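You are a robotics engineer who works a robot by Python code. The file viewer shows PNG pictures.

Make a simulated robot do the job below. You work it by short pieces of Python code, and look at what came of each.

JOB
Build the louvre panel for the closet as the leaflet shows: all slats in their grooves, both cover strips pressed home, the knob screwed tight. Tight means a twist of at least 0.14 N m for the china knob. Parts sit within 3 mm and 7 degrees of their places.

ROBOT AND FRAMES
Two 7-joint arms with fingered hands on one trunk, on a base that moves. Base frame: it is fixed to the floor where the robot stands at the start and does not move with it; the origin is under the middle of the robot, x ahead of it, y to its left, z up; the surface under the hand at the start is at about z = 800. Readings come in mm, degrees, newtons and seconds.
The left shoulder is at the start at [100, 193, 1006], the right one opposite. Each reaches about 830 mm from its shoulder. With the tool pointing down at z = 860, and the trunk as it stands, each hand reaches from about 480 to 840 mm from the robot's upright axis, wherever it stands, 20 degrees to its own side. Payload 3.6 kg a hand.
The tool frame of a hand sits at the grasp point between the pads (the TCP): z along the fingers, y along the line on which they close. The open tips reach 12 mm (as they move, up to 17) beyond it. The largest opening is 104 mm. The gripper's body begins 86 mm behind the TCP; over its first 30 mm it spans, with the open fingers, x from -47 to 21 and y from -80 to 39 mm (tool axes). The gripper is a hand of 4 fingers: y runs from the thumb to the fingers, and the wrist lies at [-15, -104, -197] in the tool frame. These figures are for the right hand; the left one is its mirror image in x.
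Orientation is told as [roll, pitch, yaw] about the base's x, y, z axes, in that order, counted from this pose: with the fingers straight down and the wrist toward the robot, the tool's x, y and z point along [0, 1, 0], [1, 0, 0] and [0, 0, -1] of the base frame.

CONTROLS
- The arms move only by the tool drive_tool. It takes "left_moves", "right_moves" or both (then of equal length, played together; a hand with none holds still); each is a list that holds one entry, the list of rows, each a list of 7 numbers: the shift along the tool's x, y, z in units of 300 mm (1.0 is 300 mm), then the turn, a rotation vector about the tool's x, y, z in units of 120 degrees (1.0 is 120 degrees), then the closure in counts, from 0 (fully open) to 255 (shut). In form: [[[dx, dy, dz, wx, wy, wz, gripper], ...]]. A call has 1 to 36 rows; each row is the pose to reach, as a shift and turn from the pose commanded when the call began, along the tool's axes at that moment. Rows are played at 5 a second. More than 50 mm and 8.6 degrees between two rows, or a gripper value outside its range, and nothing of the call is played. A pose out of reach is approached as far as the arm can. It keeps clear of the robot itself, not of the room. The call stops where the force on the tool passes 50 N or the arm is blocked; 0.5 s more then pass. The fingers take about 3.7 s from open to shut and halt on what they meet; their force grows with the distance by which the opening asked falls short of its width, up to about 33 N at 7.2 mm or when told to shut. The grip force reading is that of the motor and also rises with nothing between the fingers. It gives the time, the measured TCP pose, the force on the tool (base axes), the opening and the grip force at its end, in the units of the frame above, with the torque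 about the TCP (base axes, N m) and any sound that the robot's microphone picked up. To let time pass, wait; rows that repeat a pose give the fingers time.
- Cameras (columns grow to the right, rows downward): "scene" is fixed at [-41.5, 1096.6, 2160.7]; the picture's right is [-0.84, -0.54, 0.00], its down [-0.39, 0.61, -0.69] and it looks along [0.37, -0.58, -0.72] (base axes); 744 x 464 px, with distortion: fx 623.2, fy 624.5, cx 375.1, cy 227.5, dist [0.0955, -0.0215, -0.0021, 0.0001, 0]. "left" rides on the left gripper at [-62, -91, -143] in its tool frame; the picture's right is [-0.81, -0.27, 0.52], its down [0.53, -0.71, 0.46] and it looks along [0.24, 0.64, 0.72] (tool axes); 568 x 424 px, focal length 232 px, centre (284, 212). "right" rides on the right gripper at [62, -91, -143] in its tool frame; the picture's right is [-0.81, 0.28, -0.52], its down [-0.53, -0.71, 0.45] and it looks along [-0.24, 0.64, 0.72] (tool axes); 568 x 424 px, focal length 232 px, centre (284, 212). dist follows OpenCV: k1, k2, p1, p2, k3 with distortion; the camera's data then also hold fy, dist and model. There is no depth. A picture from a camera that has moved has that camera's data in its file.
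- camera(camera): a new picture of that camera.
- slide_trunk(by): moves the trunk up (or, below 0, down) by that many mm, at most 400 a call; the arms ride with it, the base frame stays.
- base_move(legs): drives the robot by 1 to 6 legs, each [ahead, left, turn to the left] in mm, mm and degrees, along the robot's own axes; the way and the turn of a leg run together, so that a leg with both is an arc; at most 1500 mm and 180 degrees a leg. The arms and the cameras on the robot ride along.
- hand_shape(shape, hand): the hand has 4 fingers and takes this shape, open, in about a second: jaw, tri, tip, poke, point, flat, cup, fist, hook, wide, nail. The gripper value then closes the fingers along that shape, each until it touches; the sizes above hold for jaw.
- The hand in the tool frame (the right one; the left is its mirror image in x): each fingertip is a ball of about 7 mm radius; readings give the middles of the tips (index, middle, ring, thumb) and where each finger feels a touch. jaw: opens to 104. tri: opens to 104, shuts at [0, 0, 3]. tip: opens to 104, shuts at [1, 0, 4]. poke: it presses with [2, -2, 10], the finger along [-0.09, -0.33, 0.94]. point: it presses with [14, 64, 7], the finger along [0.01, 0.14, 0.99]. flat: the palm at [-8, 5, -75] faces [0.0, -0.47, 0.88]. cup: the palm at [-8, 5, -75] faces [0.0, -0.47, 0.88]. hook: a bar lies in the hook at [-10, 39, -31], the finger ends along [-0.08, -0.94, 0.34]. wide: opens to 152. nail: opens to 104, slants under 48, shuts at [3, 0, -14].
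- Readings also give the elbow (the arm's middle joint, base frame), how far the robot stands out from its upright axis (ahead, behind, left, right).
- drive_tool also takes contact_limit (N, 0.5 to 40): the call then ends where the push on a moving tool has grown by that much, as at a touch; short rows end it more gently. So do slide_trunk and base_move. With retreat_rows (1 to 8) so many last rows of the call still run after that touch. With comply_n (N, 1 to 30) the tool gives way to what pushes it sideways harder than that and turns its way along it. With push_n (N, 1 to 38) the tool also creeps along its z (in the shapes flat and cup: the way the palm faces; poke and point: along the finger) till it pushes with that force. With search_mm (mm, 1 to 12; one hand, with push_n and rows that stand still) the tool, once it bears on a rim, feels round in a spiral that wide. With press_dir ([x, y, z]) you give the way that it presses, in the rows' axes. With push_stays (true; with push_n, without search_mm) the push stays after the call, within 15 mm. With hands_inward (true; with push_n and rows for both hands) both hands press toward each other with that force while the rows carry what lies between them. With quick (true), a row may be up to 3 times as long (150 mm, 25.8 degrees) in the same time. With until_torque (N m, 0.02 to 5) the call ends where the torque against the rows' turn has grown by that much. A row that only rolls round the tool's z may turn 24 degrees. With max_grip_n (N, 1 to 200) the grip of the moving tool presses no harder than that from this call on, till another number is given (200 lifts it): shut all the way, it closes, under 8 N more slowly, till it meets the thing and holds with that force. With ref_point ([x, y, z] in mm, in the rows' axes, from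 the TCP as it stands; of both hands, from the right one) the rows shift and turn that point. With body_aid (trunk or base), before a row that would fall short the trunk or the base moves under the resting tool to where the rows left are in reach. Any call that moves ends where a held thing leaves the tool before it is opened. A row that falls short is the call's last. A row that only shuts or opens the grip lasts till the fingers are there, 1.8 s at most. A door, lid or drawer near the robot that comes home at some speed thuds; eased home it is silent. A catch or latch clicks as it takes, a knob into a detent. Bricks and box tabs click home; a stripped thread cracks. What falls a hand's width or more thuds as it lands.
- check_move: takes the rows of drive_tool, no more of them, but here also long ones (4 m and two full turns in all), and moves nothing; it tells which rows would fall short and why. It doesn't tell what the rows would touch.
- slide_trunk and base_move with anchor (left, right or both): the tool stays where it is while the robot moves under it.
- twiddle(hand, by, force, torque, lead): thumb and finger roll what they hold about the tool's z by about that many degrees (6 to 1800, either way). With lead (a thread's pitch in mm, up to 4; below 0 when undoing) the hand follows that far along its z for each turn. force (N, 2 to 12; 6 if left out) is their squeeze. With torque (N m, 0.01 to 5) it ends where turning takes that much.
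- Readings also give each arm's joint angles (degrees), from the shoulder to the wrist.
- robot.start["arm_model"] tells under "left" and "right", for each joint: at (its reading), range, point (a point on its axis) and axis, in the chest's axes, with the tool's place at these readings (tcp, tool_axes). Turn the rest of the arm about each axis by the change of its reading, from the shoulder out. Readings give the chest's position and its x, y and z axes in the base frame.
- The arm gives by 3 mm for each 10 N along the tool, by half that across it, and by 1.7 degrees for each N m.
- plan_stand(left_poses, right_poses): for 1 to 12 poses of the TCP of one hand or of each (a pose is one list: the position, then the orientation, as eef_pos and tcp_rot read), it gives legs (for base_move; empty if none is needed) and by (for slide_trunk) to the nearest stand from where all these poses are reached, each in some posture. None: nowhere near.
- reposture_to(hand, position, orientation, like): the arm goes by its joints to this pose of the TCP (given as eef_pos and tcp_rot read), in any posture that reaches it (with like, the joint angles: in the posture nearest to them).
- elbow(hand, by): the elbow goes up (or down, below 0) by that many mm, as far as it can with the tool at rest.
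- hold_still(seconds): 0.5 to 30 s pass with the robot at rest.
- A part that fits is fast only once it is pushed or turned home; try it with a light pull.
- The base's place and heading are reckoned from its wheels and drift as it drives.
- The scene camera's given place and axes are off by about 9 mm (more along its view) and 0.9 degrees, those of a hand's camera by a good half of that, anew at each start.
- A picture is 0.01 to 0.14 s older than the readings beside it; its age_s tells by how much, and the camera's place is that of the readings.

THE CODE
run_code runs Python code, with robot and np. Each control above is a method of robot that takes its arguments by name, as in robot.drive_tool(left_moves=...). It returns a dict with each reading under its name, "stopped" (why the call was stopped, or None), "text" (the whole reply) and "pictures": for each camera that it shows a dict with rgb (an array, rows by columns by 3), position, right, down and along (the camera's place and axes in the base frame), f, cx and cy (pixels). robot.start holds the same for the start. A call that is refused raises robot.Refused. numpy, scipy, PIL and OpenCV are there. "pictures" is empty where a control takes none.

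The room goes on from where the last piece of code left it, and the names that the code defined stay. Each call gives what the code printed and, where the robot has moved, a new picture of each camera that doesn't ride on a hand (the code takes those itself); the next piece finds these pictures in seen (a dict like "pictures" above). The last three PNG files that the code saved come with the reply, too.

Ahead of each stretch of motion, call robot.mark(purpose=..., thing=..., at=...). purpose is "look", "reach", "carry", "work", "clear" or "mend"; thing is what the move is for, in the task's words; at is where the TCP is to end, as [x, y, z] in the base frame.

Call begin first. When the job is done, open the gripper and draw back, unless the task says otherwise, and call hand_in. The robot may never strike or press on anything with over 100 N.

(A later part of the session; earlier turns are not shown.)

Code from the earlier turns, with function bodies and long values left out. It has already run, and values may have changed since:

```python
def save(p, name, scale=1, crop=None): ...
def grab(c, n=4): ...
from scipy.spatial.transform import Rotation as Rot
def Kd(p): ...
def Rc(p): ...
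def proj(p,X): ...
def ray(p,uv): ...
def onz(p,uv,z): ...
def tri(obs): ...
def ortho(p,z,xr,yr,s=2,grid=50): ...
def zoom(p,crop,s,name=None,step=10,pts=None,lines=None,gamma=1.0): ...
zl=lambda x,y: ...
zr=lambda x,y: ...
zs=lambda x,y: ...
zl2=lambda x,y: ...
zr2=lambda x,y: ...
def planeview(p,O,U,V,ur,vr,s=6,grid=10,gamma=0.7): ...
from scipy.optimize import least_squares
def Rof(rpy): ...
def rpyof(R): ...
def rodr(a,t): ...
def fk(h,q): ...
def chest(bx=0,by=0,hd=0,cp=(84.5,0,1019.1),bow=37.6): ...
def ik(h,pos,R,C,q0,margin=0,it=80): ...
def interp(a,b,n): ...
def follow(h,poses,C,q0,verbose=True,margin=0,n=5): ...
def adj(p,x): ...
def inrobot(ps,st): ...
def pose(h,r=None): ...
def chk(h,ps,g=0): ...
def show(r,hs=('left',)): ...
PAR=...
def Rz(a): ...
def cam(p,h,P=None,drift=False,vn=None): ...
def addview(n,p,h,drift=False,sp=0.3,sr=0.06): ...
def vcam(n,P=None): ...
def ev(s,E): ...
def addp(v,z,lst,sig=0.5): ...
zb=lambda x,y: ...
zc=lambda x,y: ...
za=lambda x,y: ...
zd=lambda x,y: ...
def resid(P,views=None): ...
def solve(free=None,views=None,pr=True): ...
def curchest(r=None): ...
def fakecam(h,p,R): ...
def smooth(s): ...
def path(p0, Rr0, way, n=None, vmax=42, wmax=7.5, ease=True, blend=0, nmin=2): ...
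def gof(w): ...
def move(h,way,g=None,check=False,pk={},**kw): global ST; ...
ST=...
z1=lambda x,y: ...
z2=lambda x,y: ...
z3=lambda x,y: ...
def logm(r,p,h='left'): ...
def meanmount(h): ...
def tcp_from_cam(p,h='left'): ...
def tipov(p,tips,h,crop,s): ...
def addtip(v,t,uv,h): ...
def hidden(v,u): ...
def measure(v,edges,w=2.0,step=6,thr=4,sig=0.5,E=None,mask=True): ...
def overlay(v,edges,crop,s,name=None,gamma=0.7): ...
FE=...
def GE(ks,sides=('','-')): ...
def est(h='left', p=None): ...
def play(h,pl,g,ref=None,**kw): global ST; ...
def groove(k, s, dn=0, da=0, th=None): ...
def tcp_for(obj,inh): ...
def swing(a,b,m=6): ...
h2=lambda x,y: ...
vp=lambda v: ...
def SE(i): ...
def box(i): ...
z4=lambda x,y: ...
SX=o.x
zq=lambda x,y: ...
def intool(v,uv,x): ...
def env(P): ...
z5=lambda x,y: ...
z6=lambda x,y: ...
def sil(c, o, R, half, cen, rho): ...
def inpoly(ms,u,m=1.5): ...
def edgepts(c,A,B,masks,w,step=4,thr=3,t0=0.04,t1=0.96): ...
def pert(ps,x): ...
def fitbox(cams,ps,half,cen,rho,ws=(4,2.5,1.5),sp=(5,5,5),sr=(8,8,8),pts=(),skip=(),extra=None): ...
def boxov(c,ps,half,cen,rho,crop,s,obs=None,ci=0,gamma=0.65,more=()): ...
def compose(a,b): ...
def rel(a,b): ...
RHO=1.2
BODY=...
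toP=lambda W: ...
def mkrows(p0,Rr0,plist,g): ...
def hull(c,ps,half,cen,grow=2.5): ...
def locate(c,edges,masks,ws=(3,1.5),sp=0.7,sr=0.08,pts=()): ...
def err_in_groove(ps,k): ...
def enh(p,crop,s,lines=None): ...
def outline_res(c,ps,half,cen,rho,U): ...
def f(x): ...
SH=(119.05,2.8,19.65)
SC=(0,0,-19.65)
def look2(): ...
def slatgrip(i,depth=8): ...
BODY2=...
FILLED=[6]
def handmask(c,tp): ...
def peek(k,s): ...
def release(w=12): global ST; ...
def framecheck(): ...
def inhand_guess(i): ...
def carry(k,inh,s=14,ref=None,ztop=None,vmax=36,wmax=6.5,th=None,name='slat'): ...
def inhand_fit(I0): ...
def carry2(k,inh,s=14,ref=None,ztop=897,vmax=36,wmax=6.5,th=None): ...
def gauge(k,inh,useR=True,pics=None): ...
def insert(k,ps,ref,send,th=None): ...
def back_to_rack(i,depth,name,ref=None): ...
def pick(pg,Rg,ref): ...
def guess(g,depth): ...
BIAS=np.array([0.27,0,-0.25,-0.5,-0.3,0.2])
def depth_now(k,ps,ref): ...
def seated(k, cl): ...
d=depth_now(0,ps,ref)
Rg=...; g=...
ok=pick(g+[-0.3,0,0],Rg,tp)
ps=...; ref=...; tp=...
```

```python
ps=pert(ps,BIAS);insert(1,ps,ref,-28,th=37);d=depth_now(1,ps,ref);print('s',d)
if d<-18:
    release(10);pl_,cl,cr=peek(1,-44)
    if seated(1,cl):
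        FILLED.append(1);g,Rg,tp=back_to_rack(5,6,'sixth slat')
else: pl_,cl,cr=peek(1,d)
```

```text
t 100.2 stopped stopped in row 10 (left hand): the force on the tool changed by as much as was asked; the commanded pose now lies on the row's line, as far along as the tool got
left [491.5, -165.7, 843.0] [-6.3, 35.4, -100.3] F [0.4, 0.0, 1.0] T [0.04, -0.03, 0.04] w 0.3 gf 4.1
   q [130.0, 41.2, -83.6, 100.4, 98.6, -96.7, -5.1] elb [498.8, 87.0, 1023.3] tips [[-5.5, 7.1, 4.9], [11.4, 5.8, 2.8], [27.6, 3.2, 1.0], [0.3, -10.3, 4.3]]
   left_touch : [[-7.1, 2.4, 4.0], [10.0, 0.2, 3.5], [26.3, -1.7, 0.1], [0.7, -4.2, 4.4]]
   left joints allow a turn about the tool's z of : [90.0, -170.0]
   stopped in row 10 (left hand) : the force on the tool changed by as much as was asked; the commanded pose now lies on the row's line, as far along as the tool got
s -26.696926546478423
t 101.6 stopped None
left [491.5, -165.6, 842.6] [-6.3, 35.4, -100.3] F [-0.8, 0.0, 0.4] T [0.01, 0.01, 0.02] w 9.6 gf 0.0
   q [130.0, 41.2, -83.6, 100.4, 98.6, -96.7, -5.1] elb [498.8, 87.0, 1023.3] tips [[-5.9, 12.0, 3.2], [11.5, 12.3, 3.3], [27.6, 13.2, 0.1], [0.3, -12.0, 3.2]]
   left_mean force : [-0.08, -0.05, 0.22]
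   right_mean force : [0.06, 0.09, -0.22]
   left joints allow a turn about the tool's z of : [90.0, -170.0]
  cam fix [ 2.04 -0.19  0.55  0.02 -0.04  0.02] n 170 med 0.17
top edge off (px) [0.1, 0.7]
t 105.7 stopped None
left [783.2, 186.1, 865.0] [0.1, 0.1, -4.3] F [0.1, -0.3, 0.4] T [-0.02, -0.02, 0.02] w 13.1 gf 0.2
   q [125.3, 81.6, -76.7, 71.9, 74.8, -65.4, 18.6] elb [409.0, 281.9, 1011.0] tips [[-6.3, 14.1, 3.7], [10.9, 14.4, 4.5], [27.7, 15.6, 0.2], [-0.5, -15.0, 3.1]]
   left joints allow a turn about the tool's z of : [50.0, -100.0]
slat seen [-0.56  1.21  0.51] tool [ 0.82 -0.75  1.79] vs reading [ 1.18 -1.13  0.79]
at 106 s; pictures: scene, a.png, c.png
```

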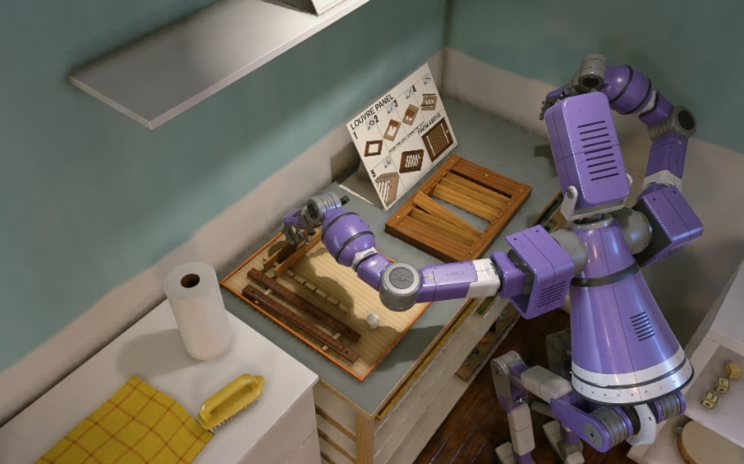

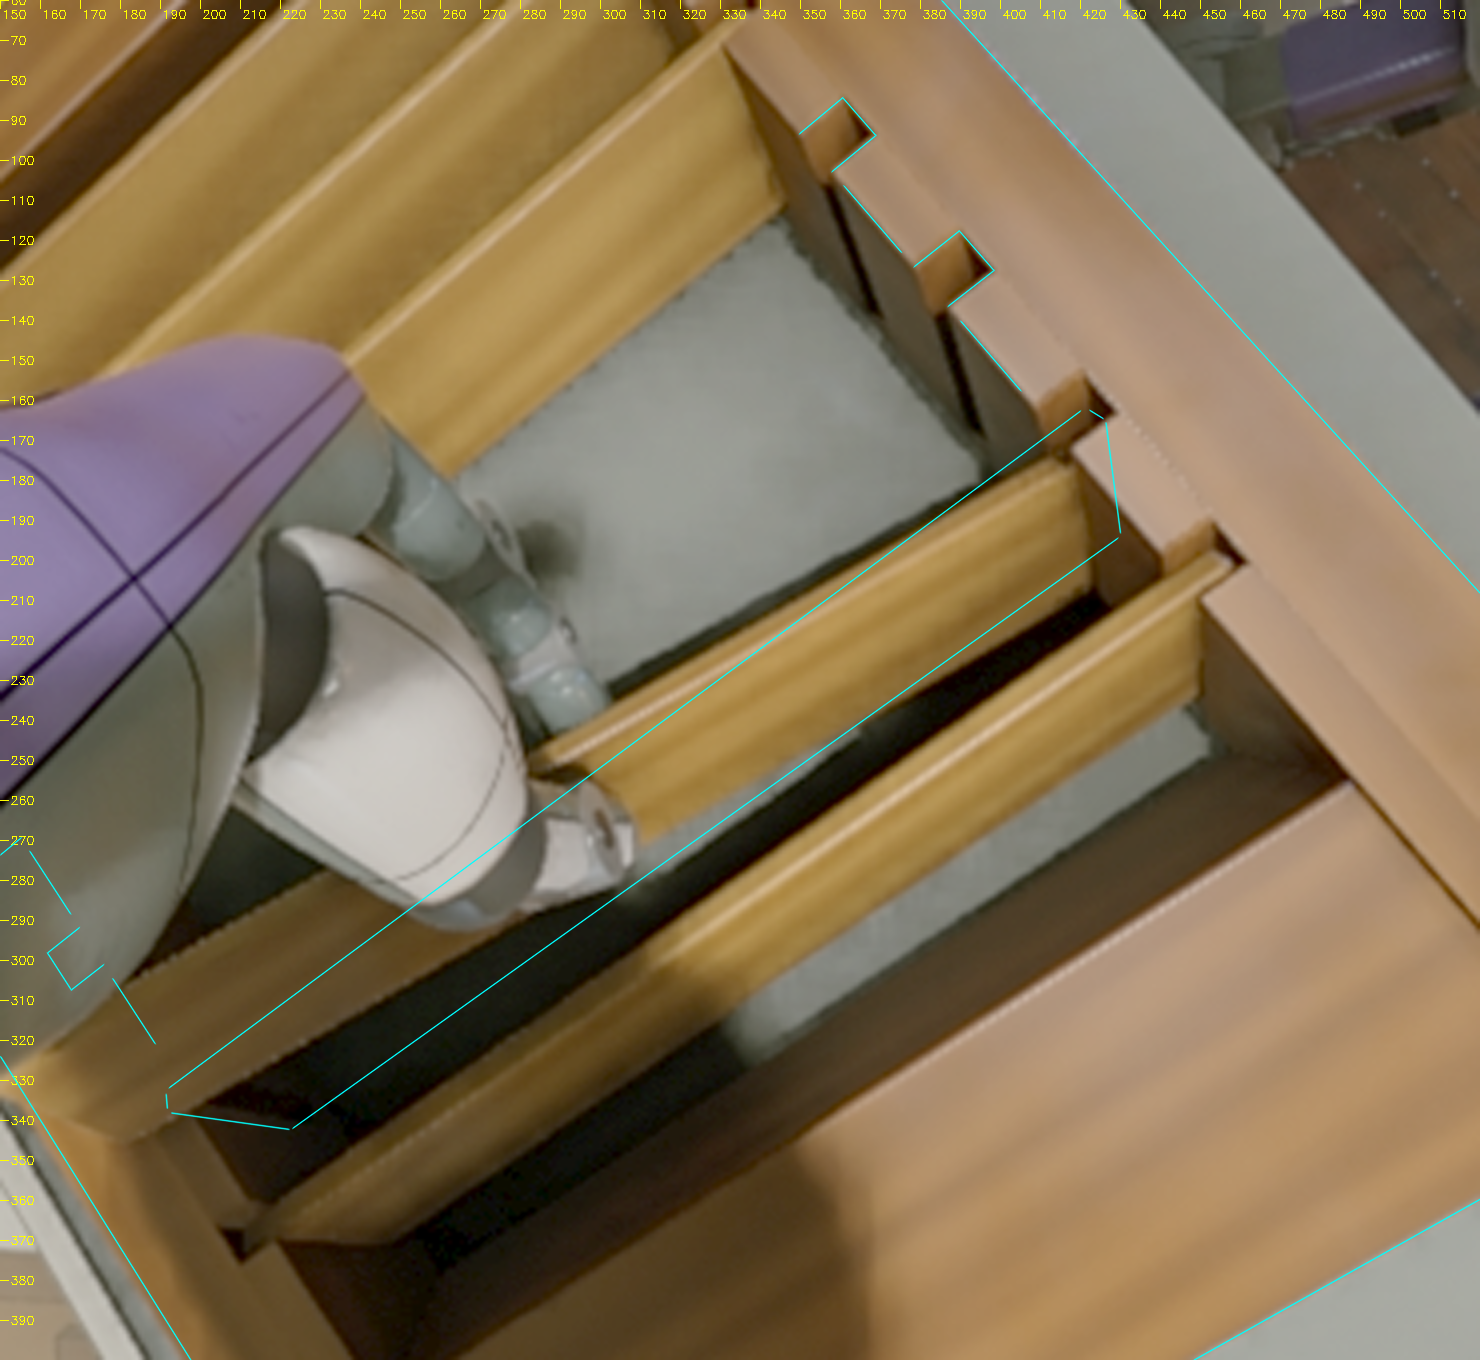

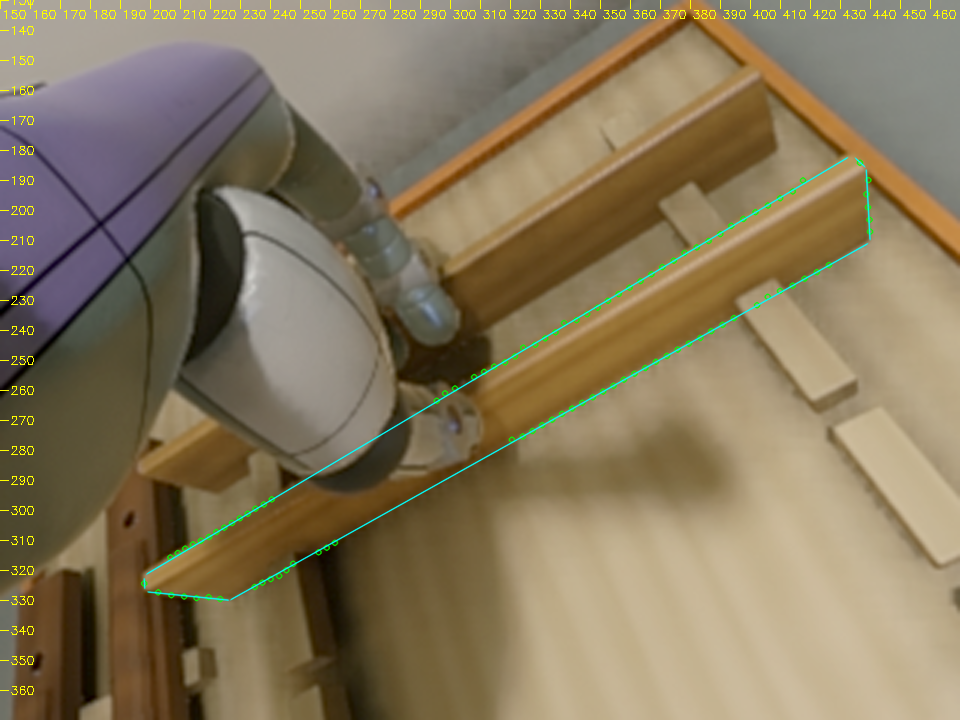

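```python
FILLED.remove(1)
g6,Rg6,tp6=g,Rg,tp
zz=lambda x,y:(150+x/4,60+y/4)
U=[zz(*u) for u in[(640,692),(800,601),(980,492),(680,824),(860,724),(1060,612),(200,940),(290,884),(230,1084),(400,985),(55,1122),(90,1135)]]
ps0=pert(groove(1,-20),np.array([3,0,0,0,11,0]))
def f(x): return np.r_[outline_res(cl,pert(ps0,x),SH,SC,RHO,U)/0.6,x[:3]/[5,2,5],x[3:]/[5,5,1.5]]
o=least_squares(f,np.zeros(6),loss='soft_l1');psx=pert(ps0,o.x);print(np.round(o.fun,1),err_in_groove(psx,1))
save(boxov(cl,psx,SH,SC,RHO,(130,130,470,380),4,gamma=0.5),'a.png')
s=adj(grab('scene',6),SX)
save(np.hstack([boxov(s,psx,SH,SC,RHO,(390,165,500,260),7),zoom(s,(390,165,500,260),7,gamma=0.65)]),'b.png')
print('planned',tcp_for(groove(1,-26.7,th=37),rel(ref,ps))[0],'from',ref[0]);cr=framecheck()
```

```text
[-0.8 -0.7  1.8 -0.8  0.1  0.7 -0.3  1.5  0.6 -0.2  0.2 -0.1  0.8 -2.9  0.4  0.8  0.2 -0. ] (array([ 7.56, -5.72, 21.31]), array([ 3.85, 12.22, -0.4 ]))
planned [ 489.35 -165.06  843.75] from [ 487.51 -192.84  873.34]
  cam fix [0.05 0.11 0.08 0.   0.   0.  ] n 143 med 0.1
  right cam place [ 0.   1.1 -0.4]
at 106 s; pictures: a.png, b.png
```

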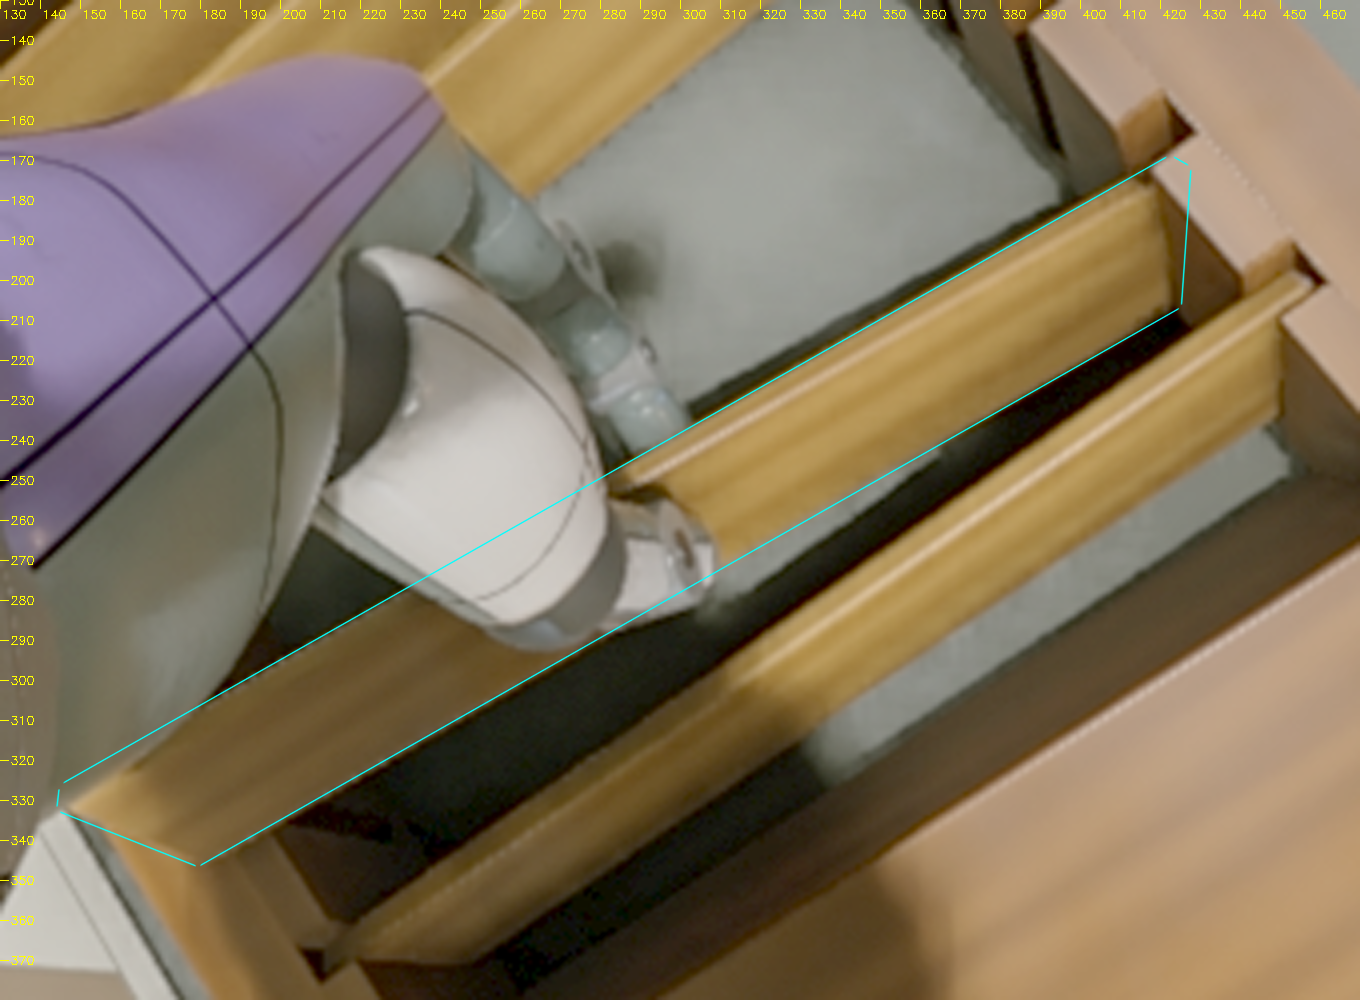

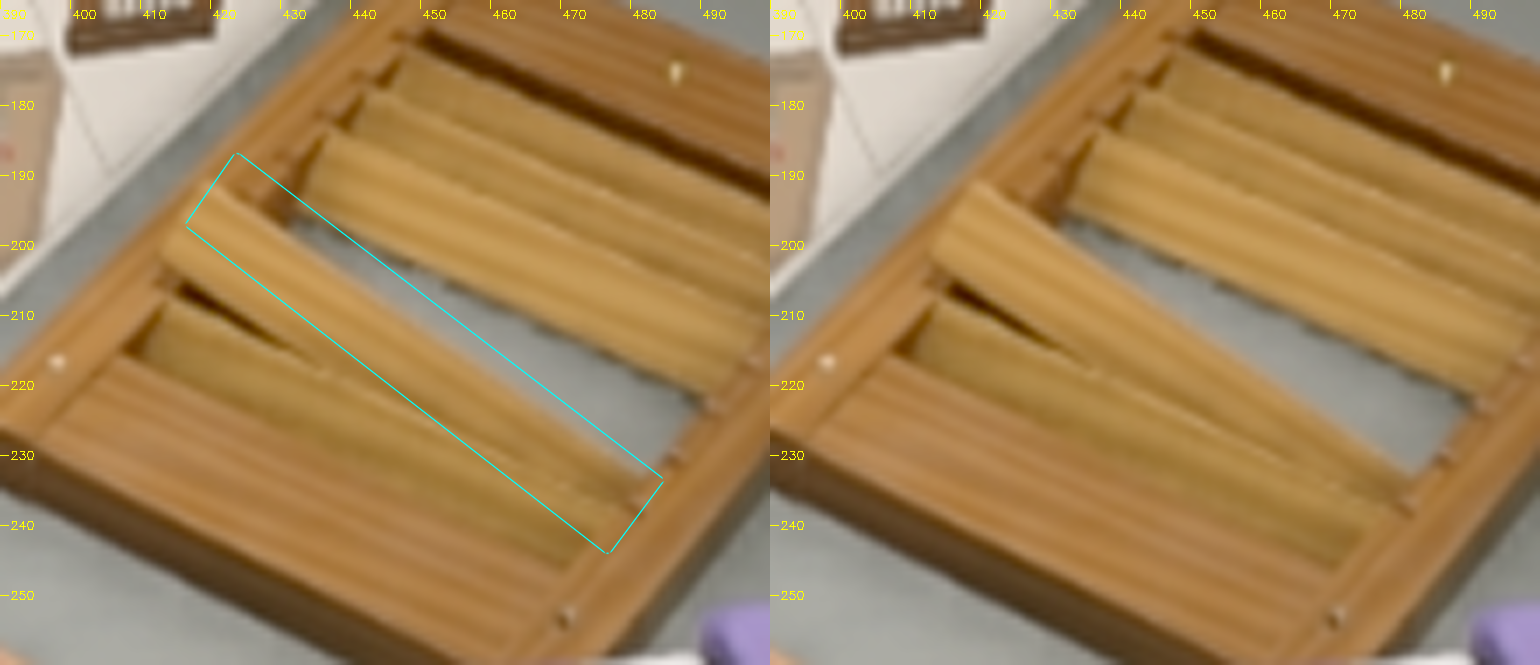

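```python
zz=lambda x,y:(390+(x-770)/7,165+y/7)
U=[zz(*u) for u in[(1075,240),(1200,328),(1400,468),(960,205),(940,235),(960,275),(1050,340)]]
ps0=pert(groove(1,-20),np.array([5,0,0,0,11,0]))
def f(x):
    q=pert(ps0,x);e=rel(groove(1,0),(q[0]+q[1]@np.array([-115,0,-20]),q[1]))[0]
    return np.r_[outline_res(s,q,SH,SC,RHO,U)/0.6,e[1]/0.7,(e[2]-25)/1.5,x[:3]/[3,4,5],x[3:]/[2,3,2]]
o=least_squares(f,np.zeros(6),loss='soft_l1');psx=pert(ps0,o.x);print(np.round(o.fun,1),err_in_groove(psx,1))
IG=(np.array([2,-1,31.]),np.eye(3))
gq=tcp_for(psx,IG);pre=(gq[0]+gq[1]@np.array([0,0,-32.]),gq[1]);print(gq[0],pre[0],rpyof(gq[1]))
ref=est('left')
pl=path(*ref,swing((ref[0]+[-6,-12,16],ref[1]),(pre[0]+[0,6,18],pre[1]))+[pre],blend=12,vmax=44,wmax=7.8)
robot.mark(purpose='mend',thing='fifth slat',at=gq[0].tolist())
play('left',pl,gof(18),ref)
pl_,cl,cr=look2()
cl,segs=locate(cl,FE[:8]+GE([2,3]),[BODY,hull(cl,psx,SH,SC,8)],sp=1.5)
save(boxov(cl,psx,SH,SC,RHO,(130,110,500,390),4,gamma=0.5,more=segs),'a.png')
```

```text
[ 0.7 -0.3 -1.9 -0.1  0.5  0.   0.9 -0.1  1.6  1.5 -0.5  2.3 -0.  -0.9 -0.5] (array([11.73, -1.91, 30.32]), array([-0.14,  8.41, -0.93]))
[ 496.87 -161.3   839.37] [ 491.57 -180.6   864.34] [  9.12  37.78 -90.66]
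t 109.5 stopped None
left [490.9, -180.1, 863.1] [9.5, 37.6, -90.6] F [0.3, 0.2, 0.0] T [-0.02, 0.0, 0.05] w 16.7 gf 0.1
   q [133.2, 37.3, -83.3, 105.6, 89.7, -100.0, 3.0] elb [498.8, 67.8, 1040.5] tips [[-6.2, 16.1, 4.1], [10.7, 15.4, 5.1], [28.2, 16.9, 0.3], [-1.1, -16.9, 3.0]]
   left joints allow a turn about the tool's z of : [100.0, -160.0]
  cam fix [ 1.63 -1.12  0.31  0.03  0.13  0.01] n 189 med 0.33
at 110 s; pictures: scene, a.png
```

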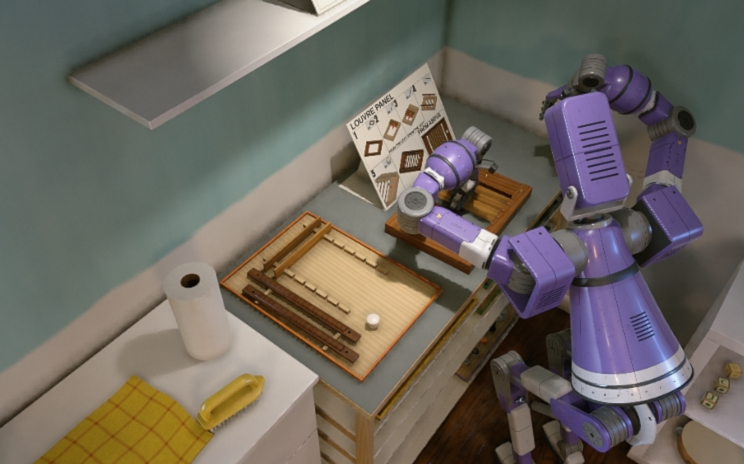

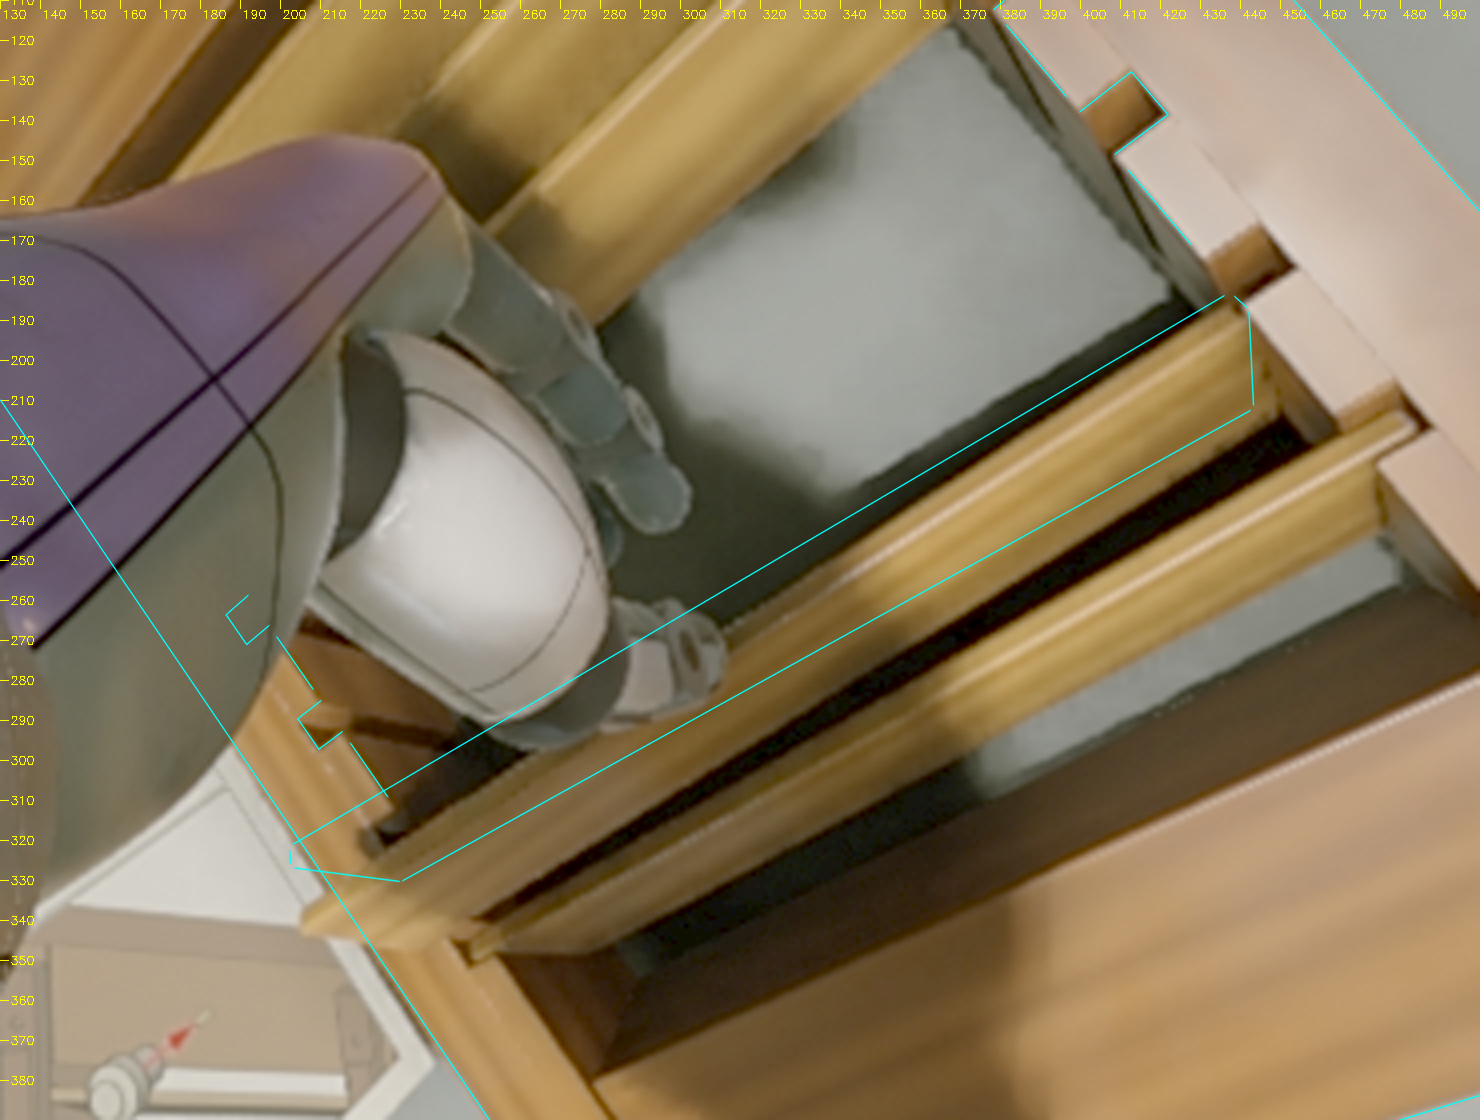

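```python
zz=lambda x,y:(130+x/4,110+y/4)
UL=[zz(*u) for u in[(1225,303),(1100,386),(900,516),(745,618),(520,765),(400,845),(320,897),(298,922),(320,938),(1270,421),(1100,503),(900,600),(700,733+0),(500,885)]]
print(UL)
save(np.vstack([np.hstack([enh(cl,(195,300,275,360),9),enh(cl,(395,170,475,230),9)]),enh(cl,(255,230,415,330),9)]),'a.png')
```

```text
[(436.25, 185.75), (405.0, 206.5), (355.0, 239.0), (316.25, 264.5), (260.0, 301.25), (230.0, 321.25), (210.0, 334.25), (204.5, 340.5), (210.0, 344.5), (447.5, 215.25), (405.0, 235.75), (355.0, 260.0), (305.0, 293.25), (255.0, 331.25)]
at 110 s; pictures: a.png
```

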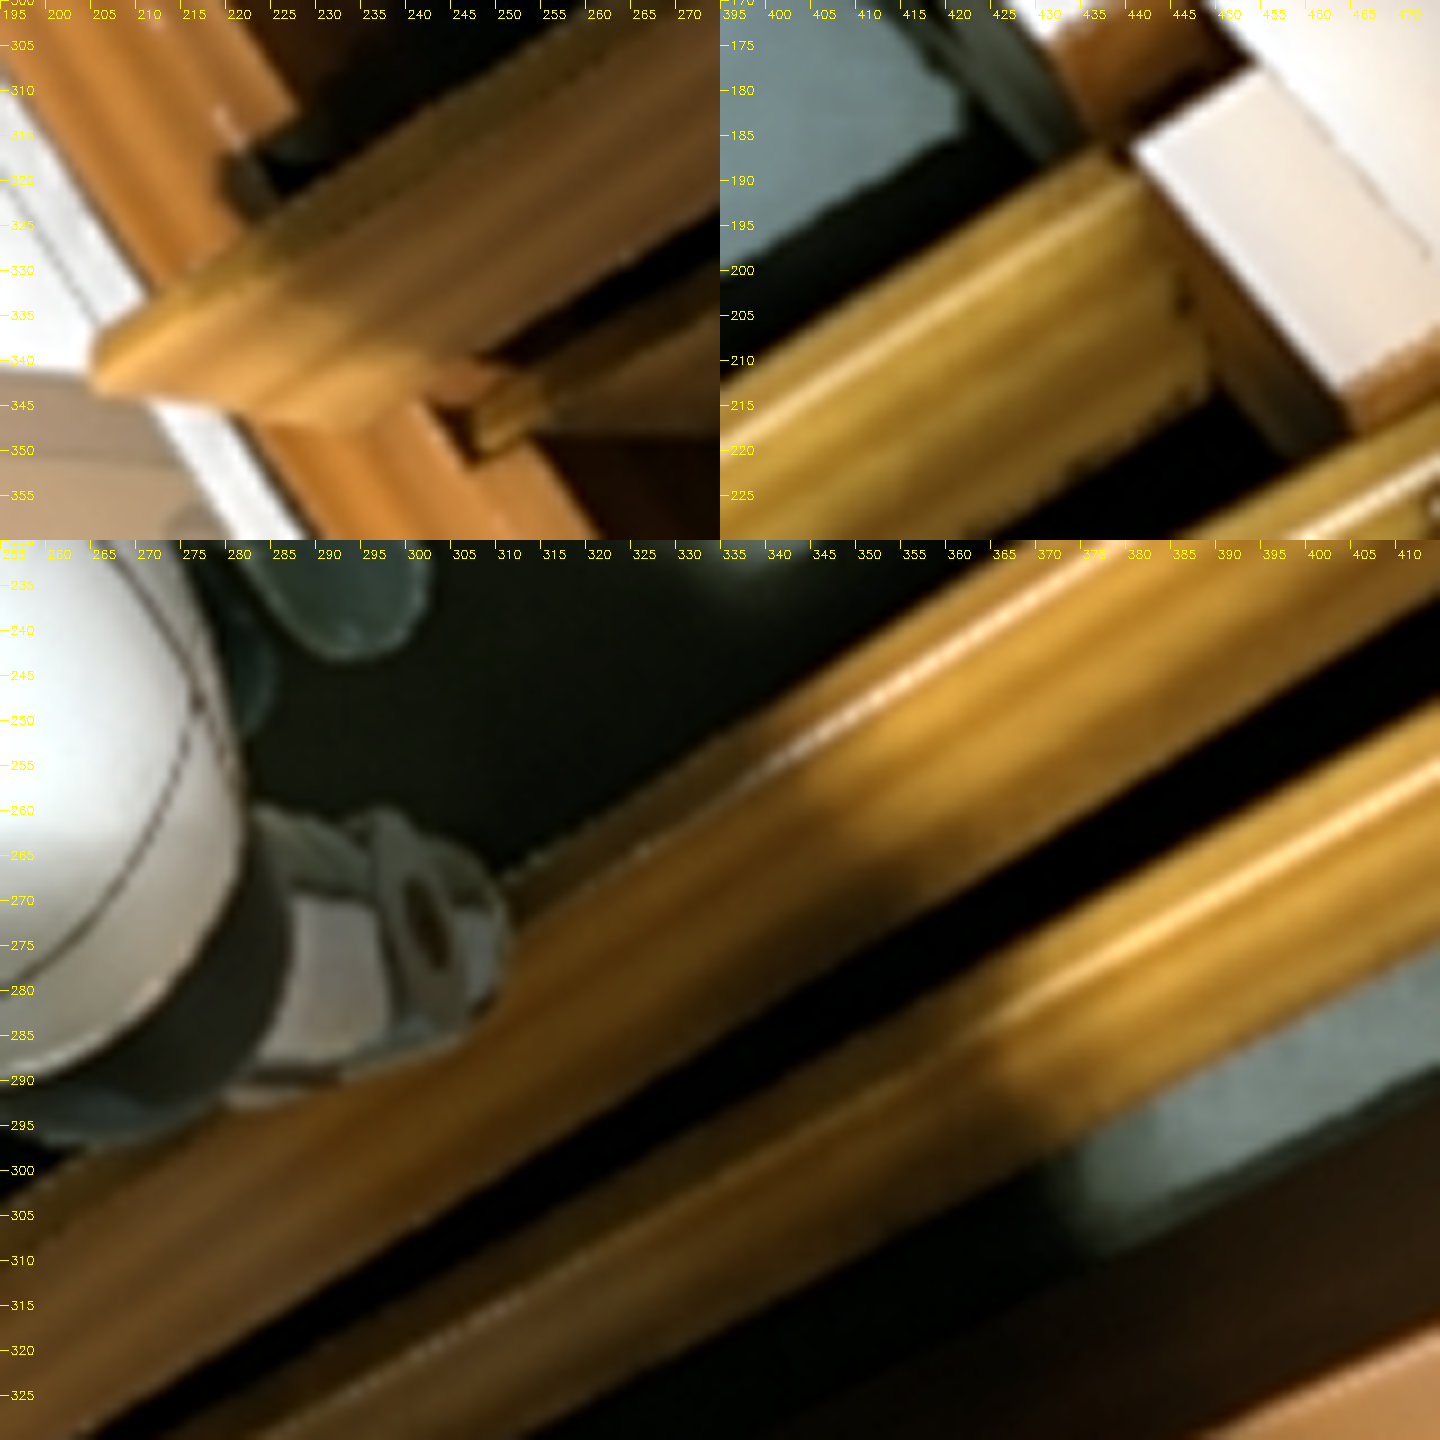

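```python
UL=[(195+x/9,300+y/9) for x,y in[(540,38),(300,195),(120,312),(85,365),(150,402),(215,412),(320,430),(400,405),(560,313),(700,220)]]+[(395+(x-720)/9,170+y/9) for x,y in[(760,360),(1080,155),(1190,410),(1050,497)]]+[(255+x/9,230+(y-540)/9) for x,y in[(560,850),(800,690),(1000,562),(1400,622),(1100,812),(800,990),(400,1237),(120,1412)]]
def f(x):
    q=pert(ps0,x);e=rel(groove(1,0),(q[0]+q[1]@np.array([-116,0,-22]),q[1]))[0]
    return np.r_[outline_res(cl,q,SH,SC,RHO,UL)/0.4,outline_res(s,q,SH,SC,RHO,U)/1.0,e[1]/0.7,x[:3]/[6,15,10],x[3:]/[5,5,10]]
o=least_squares(f,np.array([2,-8,3,0,-1,-5.]),loss='soft_l1');psx=pert(ps0,o.x);print(np.round(o.fun,1),err_in_groove(psx,1),np.sqrt(np.diag(np.linalg.inv(o.jac.T@o.jac))))
FR=(np.array([PAR['fx'],PAR['fy'],PAR['fz']]),Rz(PAR['fa']))
for n,p in[('near bottom',(-119,0,0)),('near top',(-119,0,-39.3)),('far bottom',(119,2.8,0)),('far top',(119,0,-39.3)),('mid top',(0,0,-39.3))]:
    X=psx[0]+psx[1]@np.array(p);print(n,'frame',FR[1].T@(X-FR[0]),'groove',rel(groove(1,0),(X,psx[1]))[0])
save(boxov(cl,psx,SH,SC,RHO,(130,110,500,390),4,gamma=0.5,more=segs),'a.png')
```

```text
[ 0.3  0.1  0.1  0.3  0.7 -0.2 -1.3 -0.2  1.6  0.2  1.   0.4 -0.2 -0.3 -1.1 -0.1 -0.6  1.3  2.  -0.1 -0.6 -0.5  0.3  0.3  0.3 -0.   0.   0.2  0.3 -1.  -0.1 -0.9  1.1  1.  -0.1 -0.5] (array([  6.32, -13.47,  30.59]), array([ 4.4 , 10.56, -5.82])) [1.36 0.4  1.25 0.44 0.59 0.29]
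near bottom frame [-110.05   87.37  -40.18] groove [-110.05   -2.32   52.8 ]
near top frame [-117.08   61.01  -11.89] groove [-117.08    1.04   14.28]
far bottom frame [123.    75.52   6.71] groove [123.   -21.85   8.56]
far top frame [115.67  51.23  36.85] groove [115.67 -21.26 -30.15]
mid top frame [-0.71 56.12 12.48] groove [ -0.71 -10.11  -7.93]
at 110 s; pictures: a.png
```

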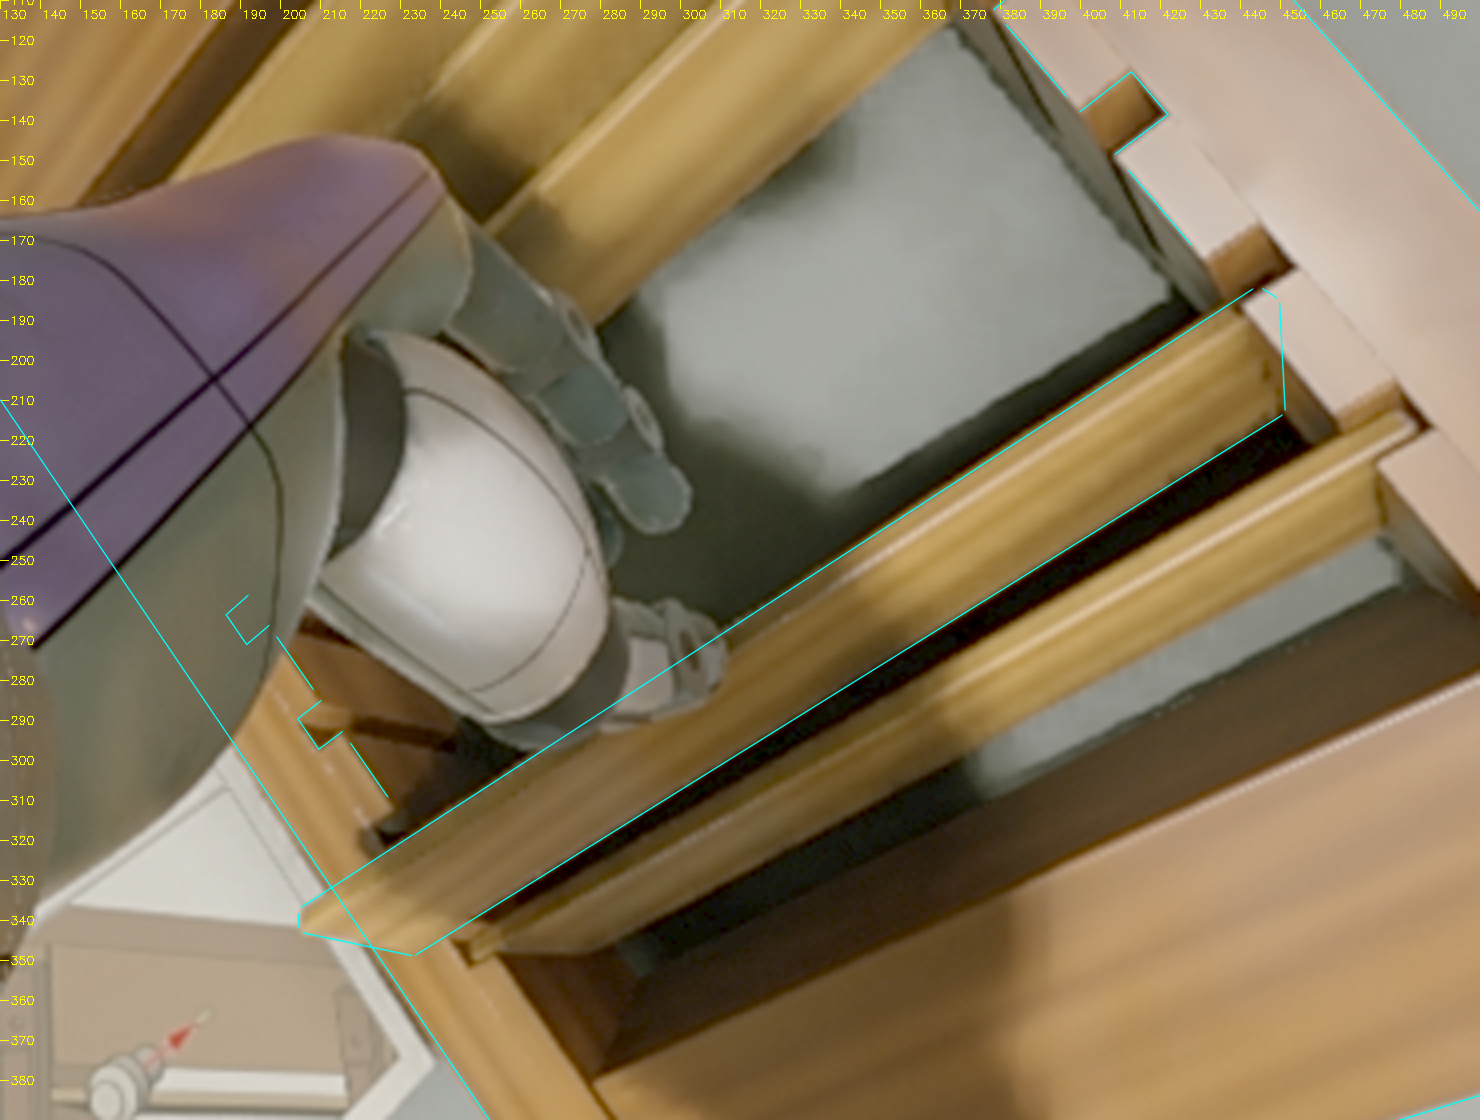

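```python
def f(x):
    q=pert(ps0,x);e=rel(groove(1,0),(q[0]+q[1]@np.array([-116,0,-28]),q[1]))[0]
    A=FR[1].T@(q[0]+q[1]@np.array([-118.5,2.3,-0.4])-FR[0]);B=FR[1].T@(q[0]+q[1]@np.array([118.5,2.3,-0.4])-FR[0])
    zc=A[2]+(B[2]-A[2])*(110.1-A[0])/(B[0]-A[0])
    return np.r_[outline_res(cl,q,SH,SC,RHO,UL)/0.4,outline_res(s,q,SH,SC,RHO,U)/1.0,e[1]/0.7,zc/0.3,min(0,A[2]+38.9)/0.3,x[:3]/[10,15,10],x[3:]/[5,5,10]]
o=least_squares(f,o.x);psx=pert(ps0,o.x);print(np.round(o.fun,1),err_in_groove(psx,1))
for n,p in[('near bottom',(-119,0,0)),('near top',(-119,0,-39.3)),('far bottom',(119,2.8,0)),('mid top',(0,0,-39.3))]:
    X=psx[0]+psx[1]@np.array(p);print(n,'frame',FR[1].T@(X-FR[0]),'groove',rel(groove(1,0),(X,psx[1]))[0])
tp=tcp_from_cam(pl_);tp=(tp[0]+cl['position']-cam(pl_,'L')['position'],tp[1])
IG=(np.array([2,-1,31.5]),Rot.from_rotvec([0,0,-3],degrees=True).as_matrix())
gq=tcp_for(psx,IG);print(gq[0],rpyof(gq[1]),rel(gq,tp)[0])
pl=path(*tp,[(gq[0]+gq[1]@np.array([0,0,-24.]),gq[1])],n=3,ease=False)+[(gq[0]+gq[1]@np.array([0,0,z]),gq[1]) for z in(-17,-11,-6,-2,0)]
play('left',pl,gof(18),tp,contact_limit=3)
pl_,cl,cr=look2()
cl,segs=locate(cl,FE[:8]+GE([2,3]),[BODY,hull(cl,psx,SH,SC,8)],sp=1.5)
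tp=tcp_from_cam(pl_);tp=(tp[0]+cl['position']-cam(pl_,'L')['position'],tp[1]);print(rel(gq,tp)[0])
save(boxov(cl,psx,SH,SC,RHO,(130,110,500,390),4,gamma=0.5,more=segs),'a.png')
```

```text
[ 0.7  0.6  0.7  0.5  0.7 -0.1 -0.8  0.   1.8  0.3  0.6 -0.3 -0.9 -0.9 -1.1 -0.3 -0.9  0.8  1.6 -0.3 -0.6 -0.3  1.3  0.7 -0.1 -1.1 -0.9 -1.  -0.5 -1.7  0.5 -0.3  0.3 -0.9  1.2  1.1 -0.4 -0.5] (array([  9.87, -13.25,  31.51]), array([ 4.81,  9.08, -5.13]))
near bottom frame [-107.17   86.97  -37.81] groove [-107.17   -3.46   50.69]
near top frame [-113.21   60.35   -9.53] groove [-113.21    0.1    12.02]
far bottom frame [127.17  76.73   2.59] groove [127.17 -20.26  12.55]
mid top frame [ 3.83 56.27 11.61] groove [ 3.83 -9.69 -7.16]
[ 494.96 -154.    843.79] [ 11.18  42.81 -88.37] [  3.28   6.3  -33.53]
t 111.7 stopped None
left [494.2, -153.1, 843.2] [11.1, 42.8, -88.2] F [0.0, 0.2, 0.0] T [-0.02, -0.03, -0.03] w 16.7 gf 0.0
   q [132.5, 39.2, -87.2, 108.0, 87.9, -101.5, 4.0] elb [495.1, 77.7, 1035.8] tips [[-6.2, 16.1, 4.1], [10.7, 15.4, 5.1], [28.2, 16.9, 0.3], [-1.1, -16.9, 3.0]]
   left joints allow a turn about the tool's z of : [100.0, -150.0]
  cam fix [ 0.82 -0.79 -0.44 -0.02  0.01  0.01] n 190 med 0.19
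[ 0.66 -0.91 -0.58]
at 112 s; pictures: scene, a.png
```

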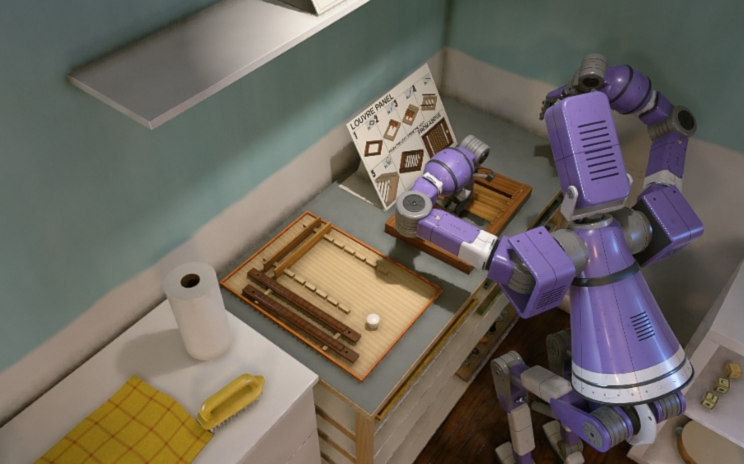

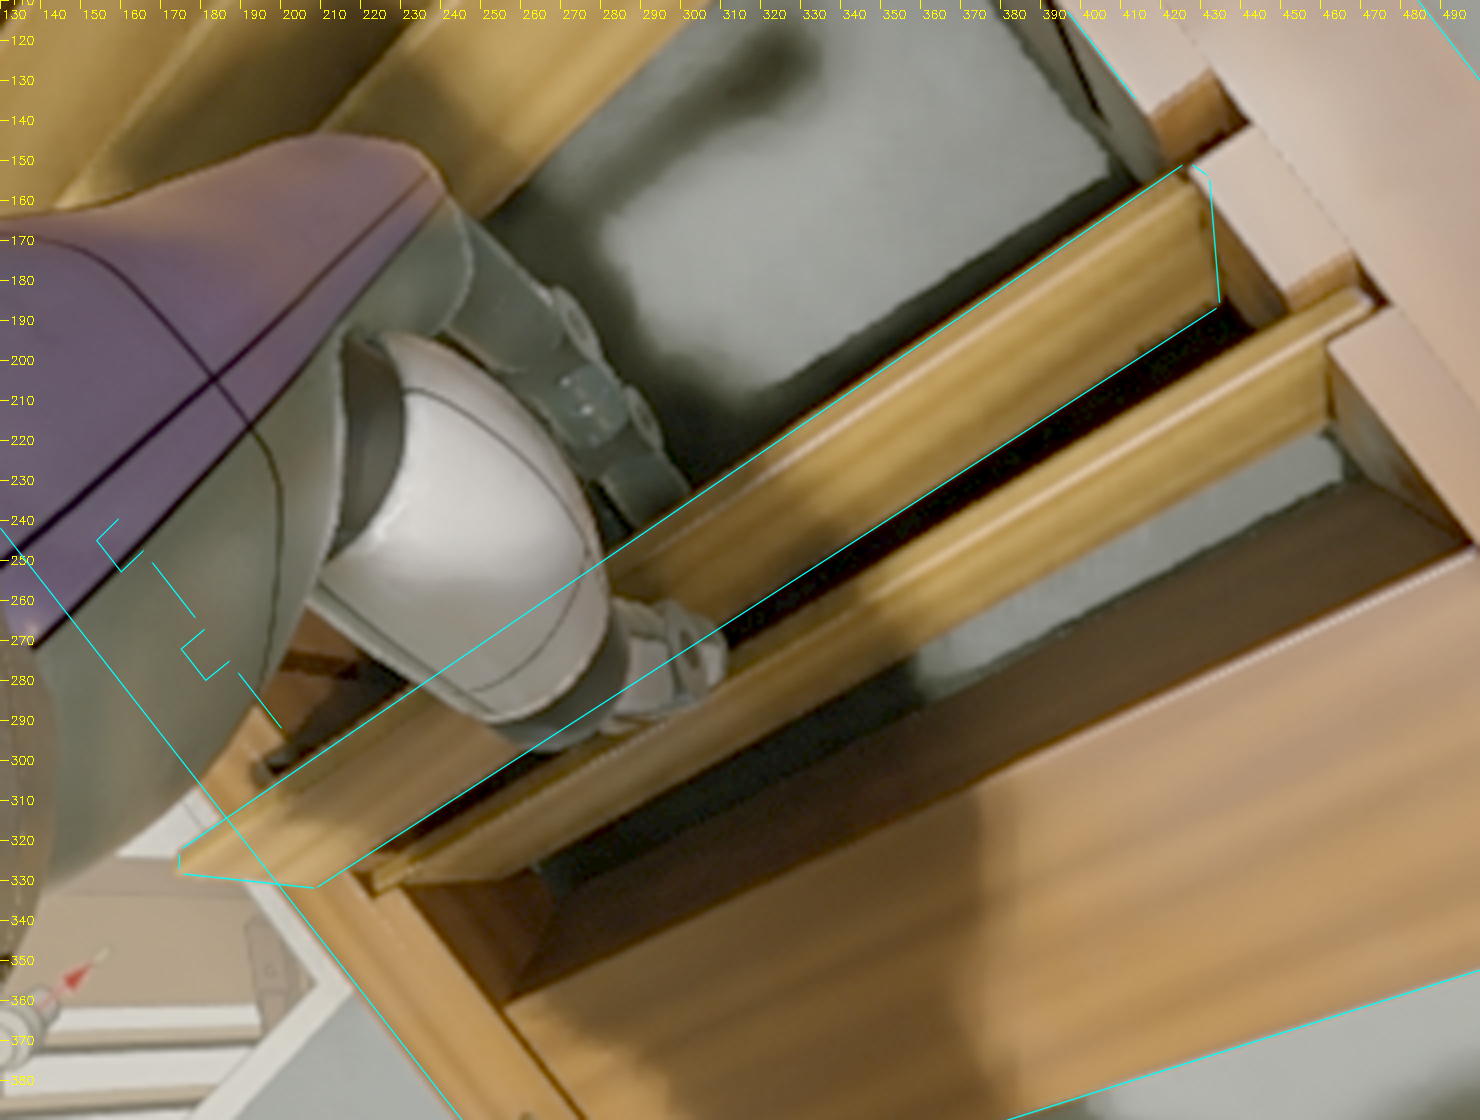

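```python
play('left',[gq,gq],255,tp,max_grip_n=4)
t=ST.get('left_touch')
if ST['left_finger_force']>2.5 and t and t[0] is not None and t[3] is not None and (t[1] is not None or t[2] is not None):
    G0=groove(1,0);IH=(IG[0],Rot.from_rotvec([-1,0,-4],degrees=True).as_matrix())
    way=[tcp_for(pert(G0,np.array([10.5,-13,0,4.8,9.1,-5.1])),IG),tcp_for(pert(G0,np.array([10.5,-9,-15,1,3,-2.])),IH),tcp_for(pert(G0,np.array([0,-1,-13,-1,0,0.])),IH)]
    pl=path(*gq,way,n=12,blend=5,ease=False)
    play('left',pl,255,gq,contact_limit=4)
    ps,ref,I3=gauge(1,IH,useR=False)
```

```text
t 112.6 stopped None
left [495.0, -154.1, 840.8] [11.1, 42.8, -88.3] F [0.2, 0.0, -0.6] T [-0.01, 0.02, 0.02] w 0.0 gf 3.9
   q [132.4, 39.1, -87.2, 108.1, 87.9, -101.4, 4.2] elb [493.3, 76.4, 1033.3] tips [[-5.6, 6.3, 4.4], [10.2, 6.4, 4.1], [27.9, 7.4, -0.8], [-0.7, -12.7, 3.4]]
   left_touch : [[-6.8, -0.2, 4.5], [11.2, -1.3, 4.6], None, [1.2, -6.3, 3.7]]
   left joints allow a turn about the tool's z of : [100.0, -150.0]
t 115.9 stopped None
left [486.9, -188.3, 871.8] [-2.7, 38.0, -96.8] F [0.2, 0.4, 0.0] T [0.02, 0.0, 0.02] w 0.0 gf 4.1
   q [135.5, 35.4, -85.6, 96.8, 99.7, -99.3, -1.2] elb [495.2, 56.8, 1048.0] tips [[-5.9, 7.9, 3.4], [11.1, 7.2, 4.3], [26.5, 4.2, 0.2], [0.0, -9.8, 3.9]]
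   left_touch : [[-7.2, 2.6, 5.0], [9.8, -0.4, 4.9], [25.6, -1.5, 0.7], [0.2, -3.7, 3.2]]
   left joints allow a turn about the tool's z of : [80.0, -150.0]
  cam fix [ 0.26 -0.49 -0.9  -0.13  0.02  0.01] n 201 med 0.21
left only [ -1.17  -0.08 -12.95] [-1.53  2.3  -3.84] sd [0.57 0.27 0.49 0.39 0.61 0.36]
in hand [ 1.65  0.11 30.42] [-1.62  1.93 -7.77]
at 116 s; pictures: scene, a.png
```

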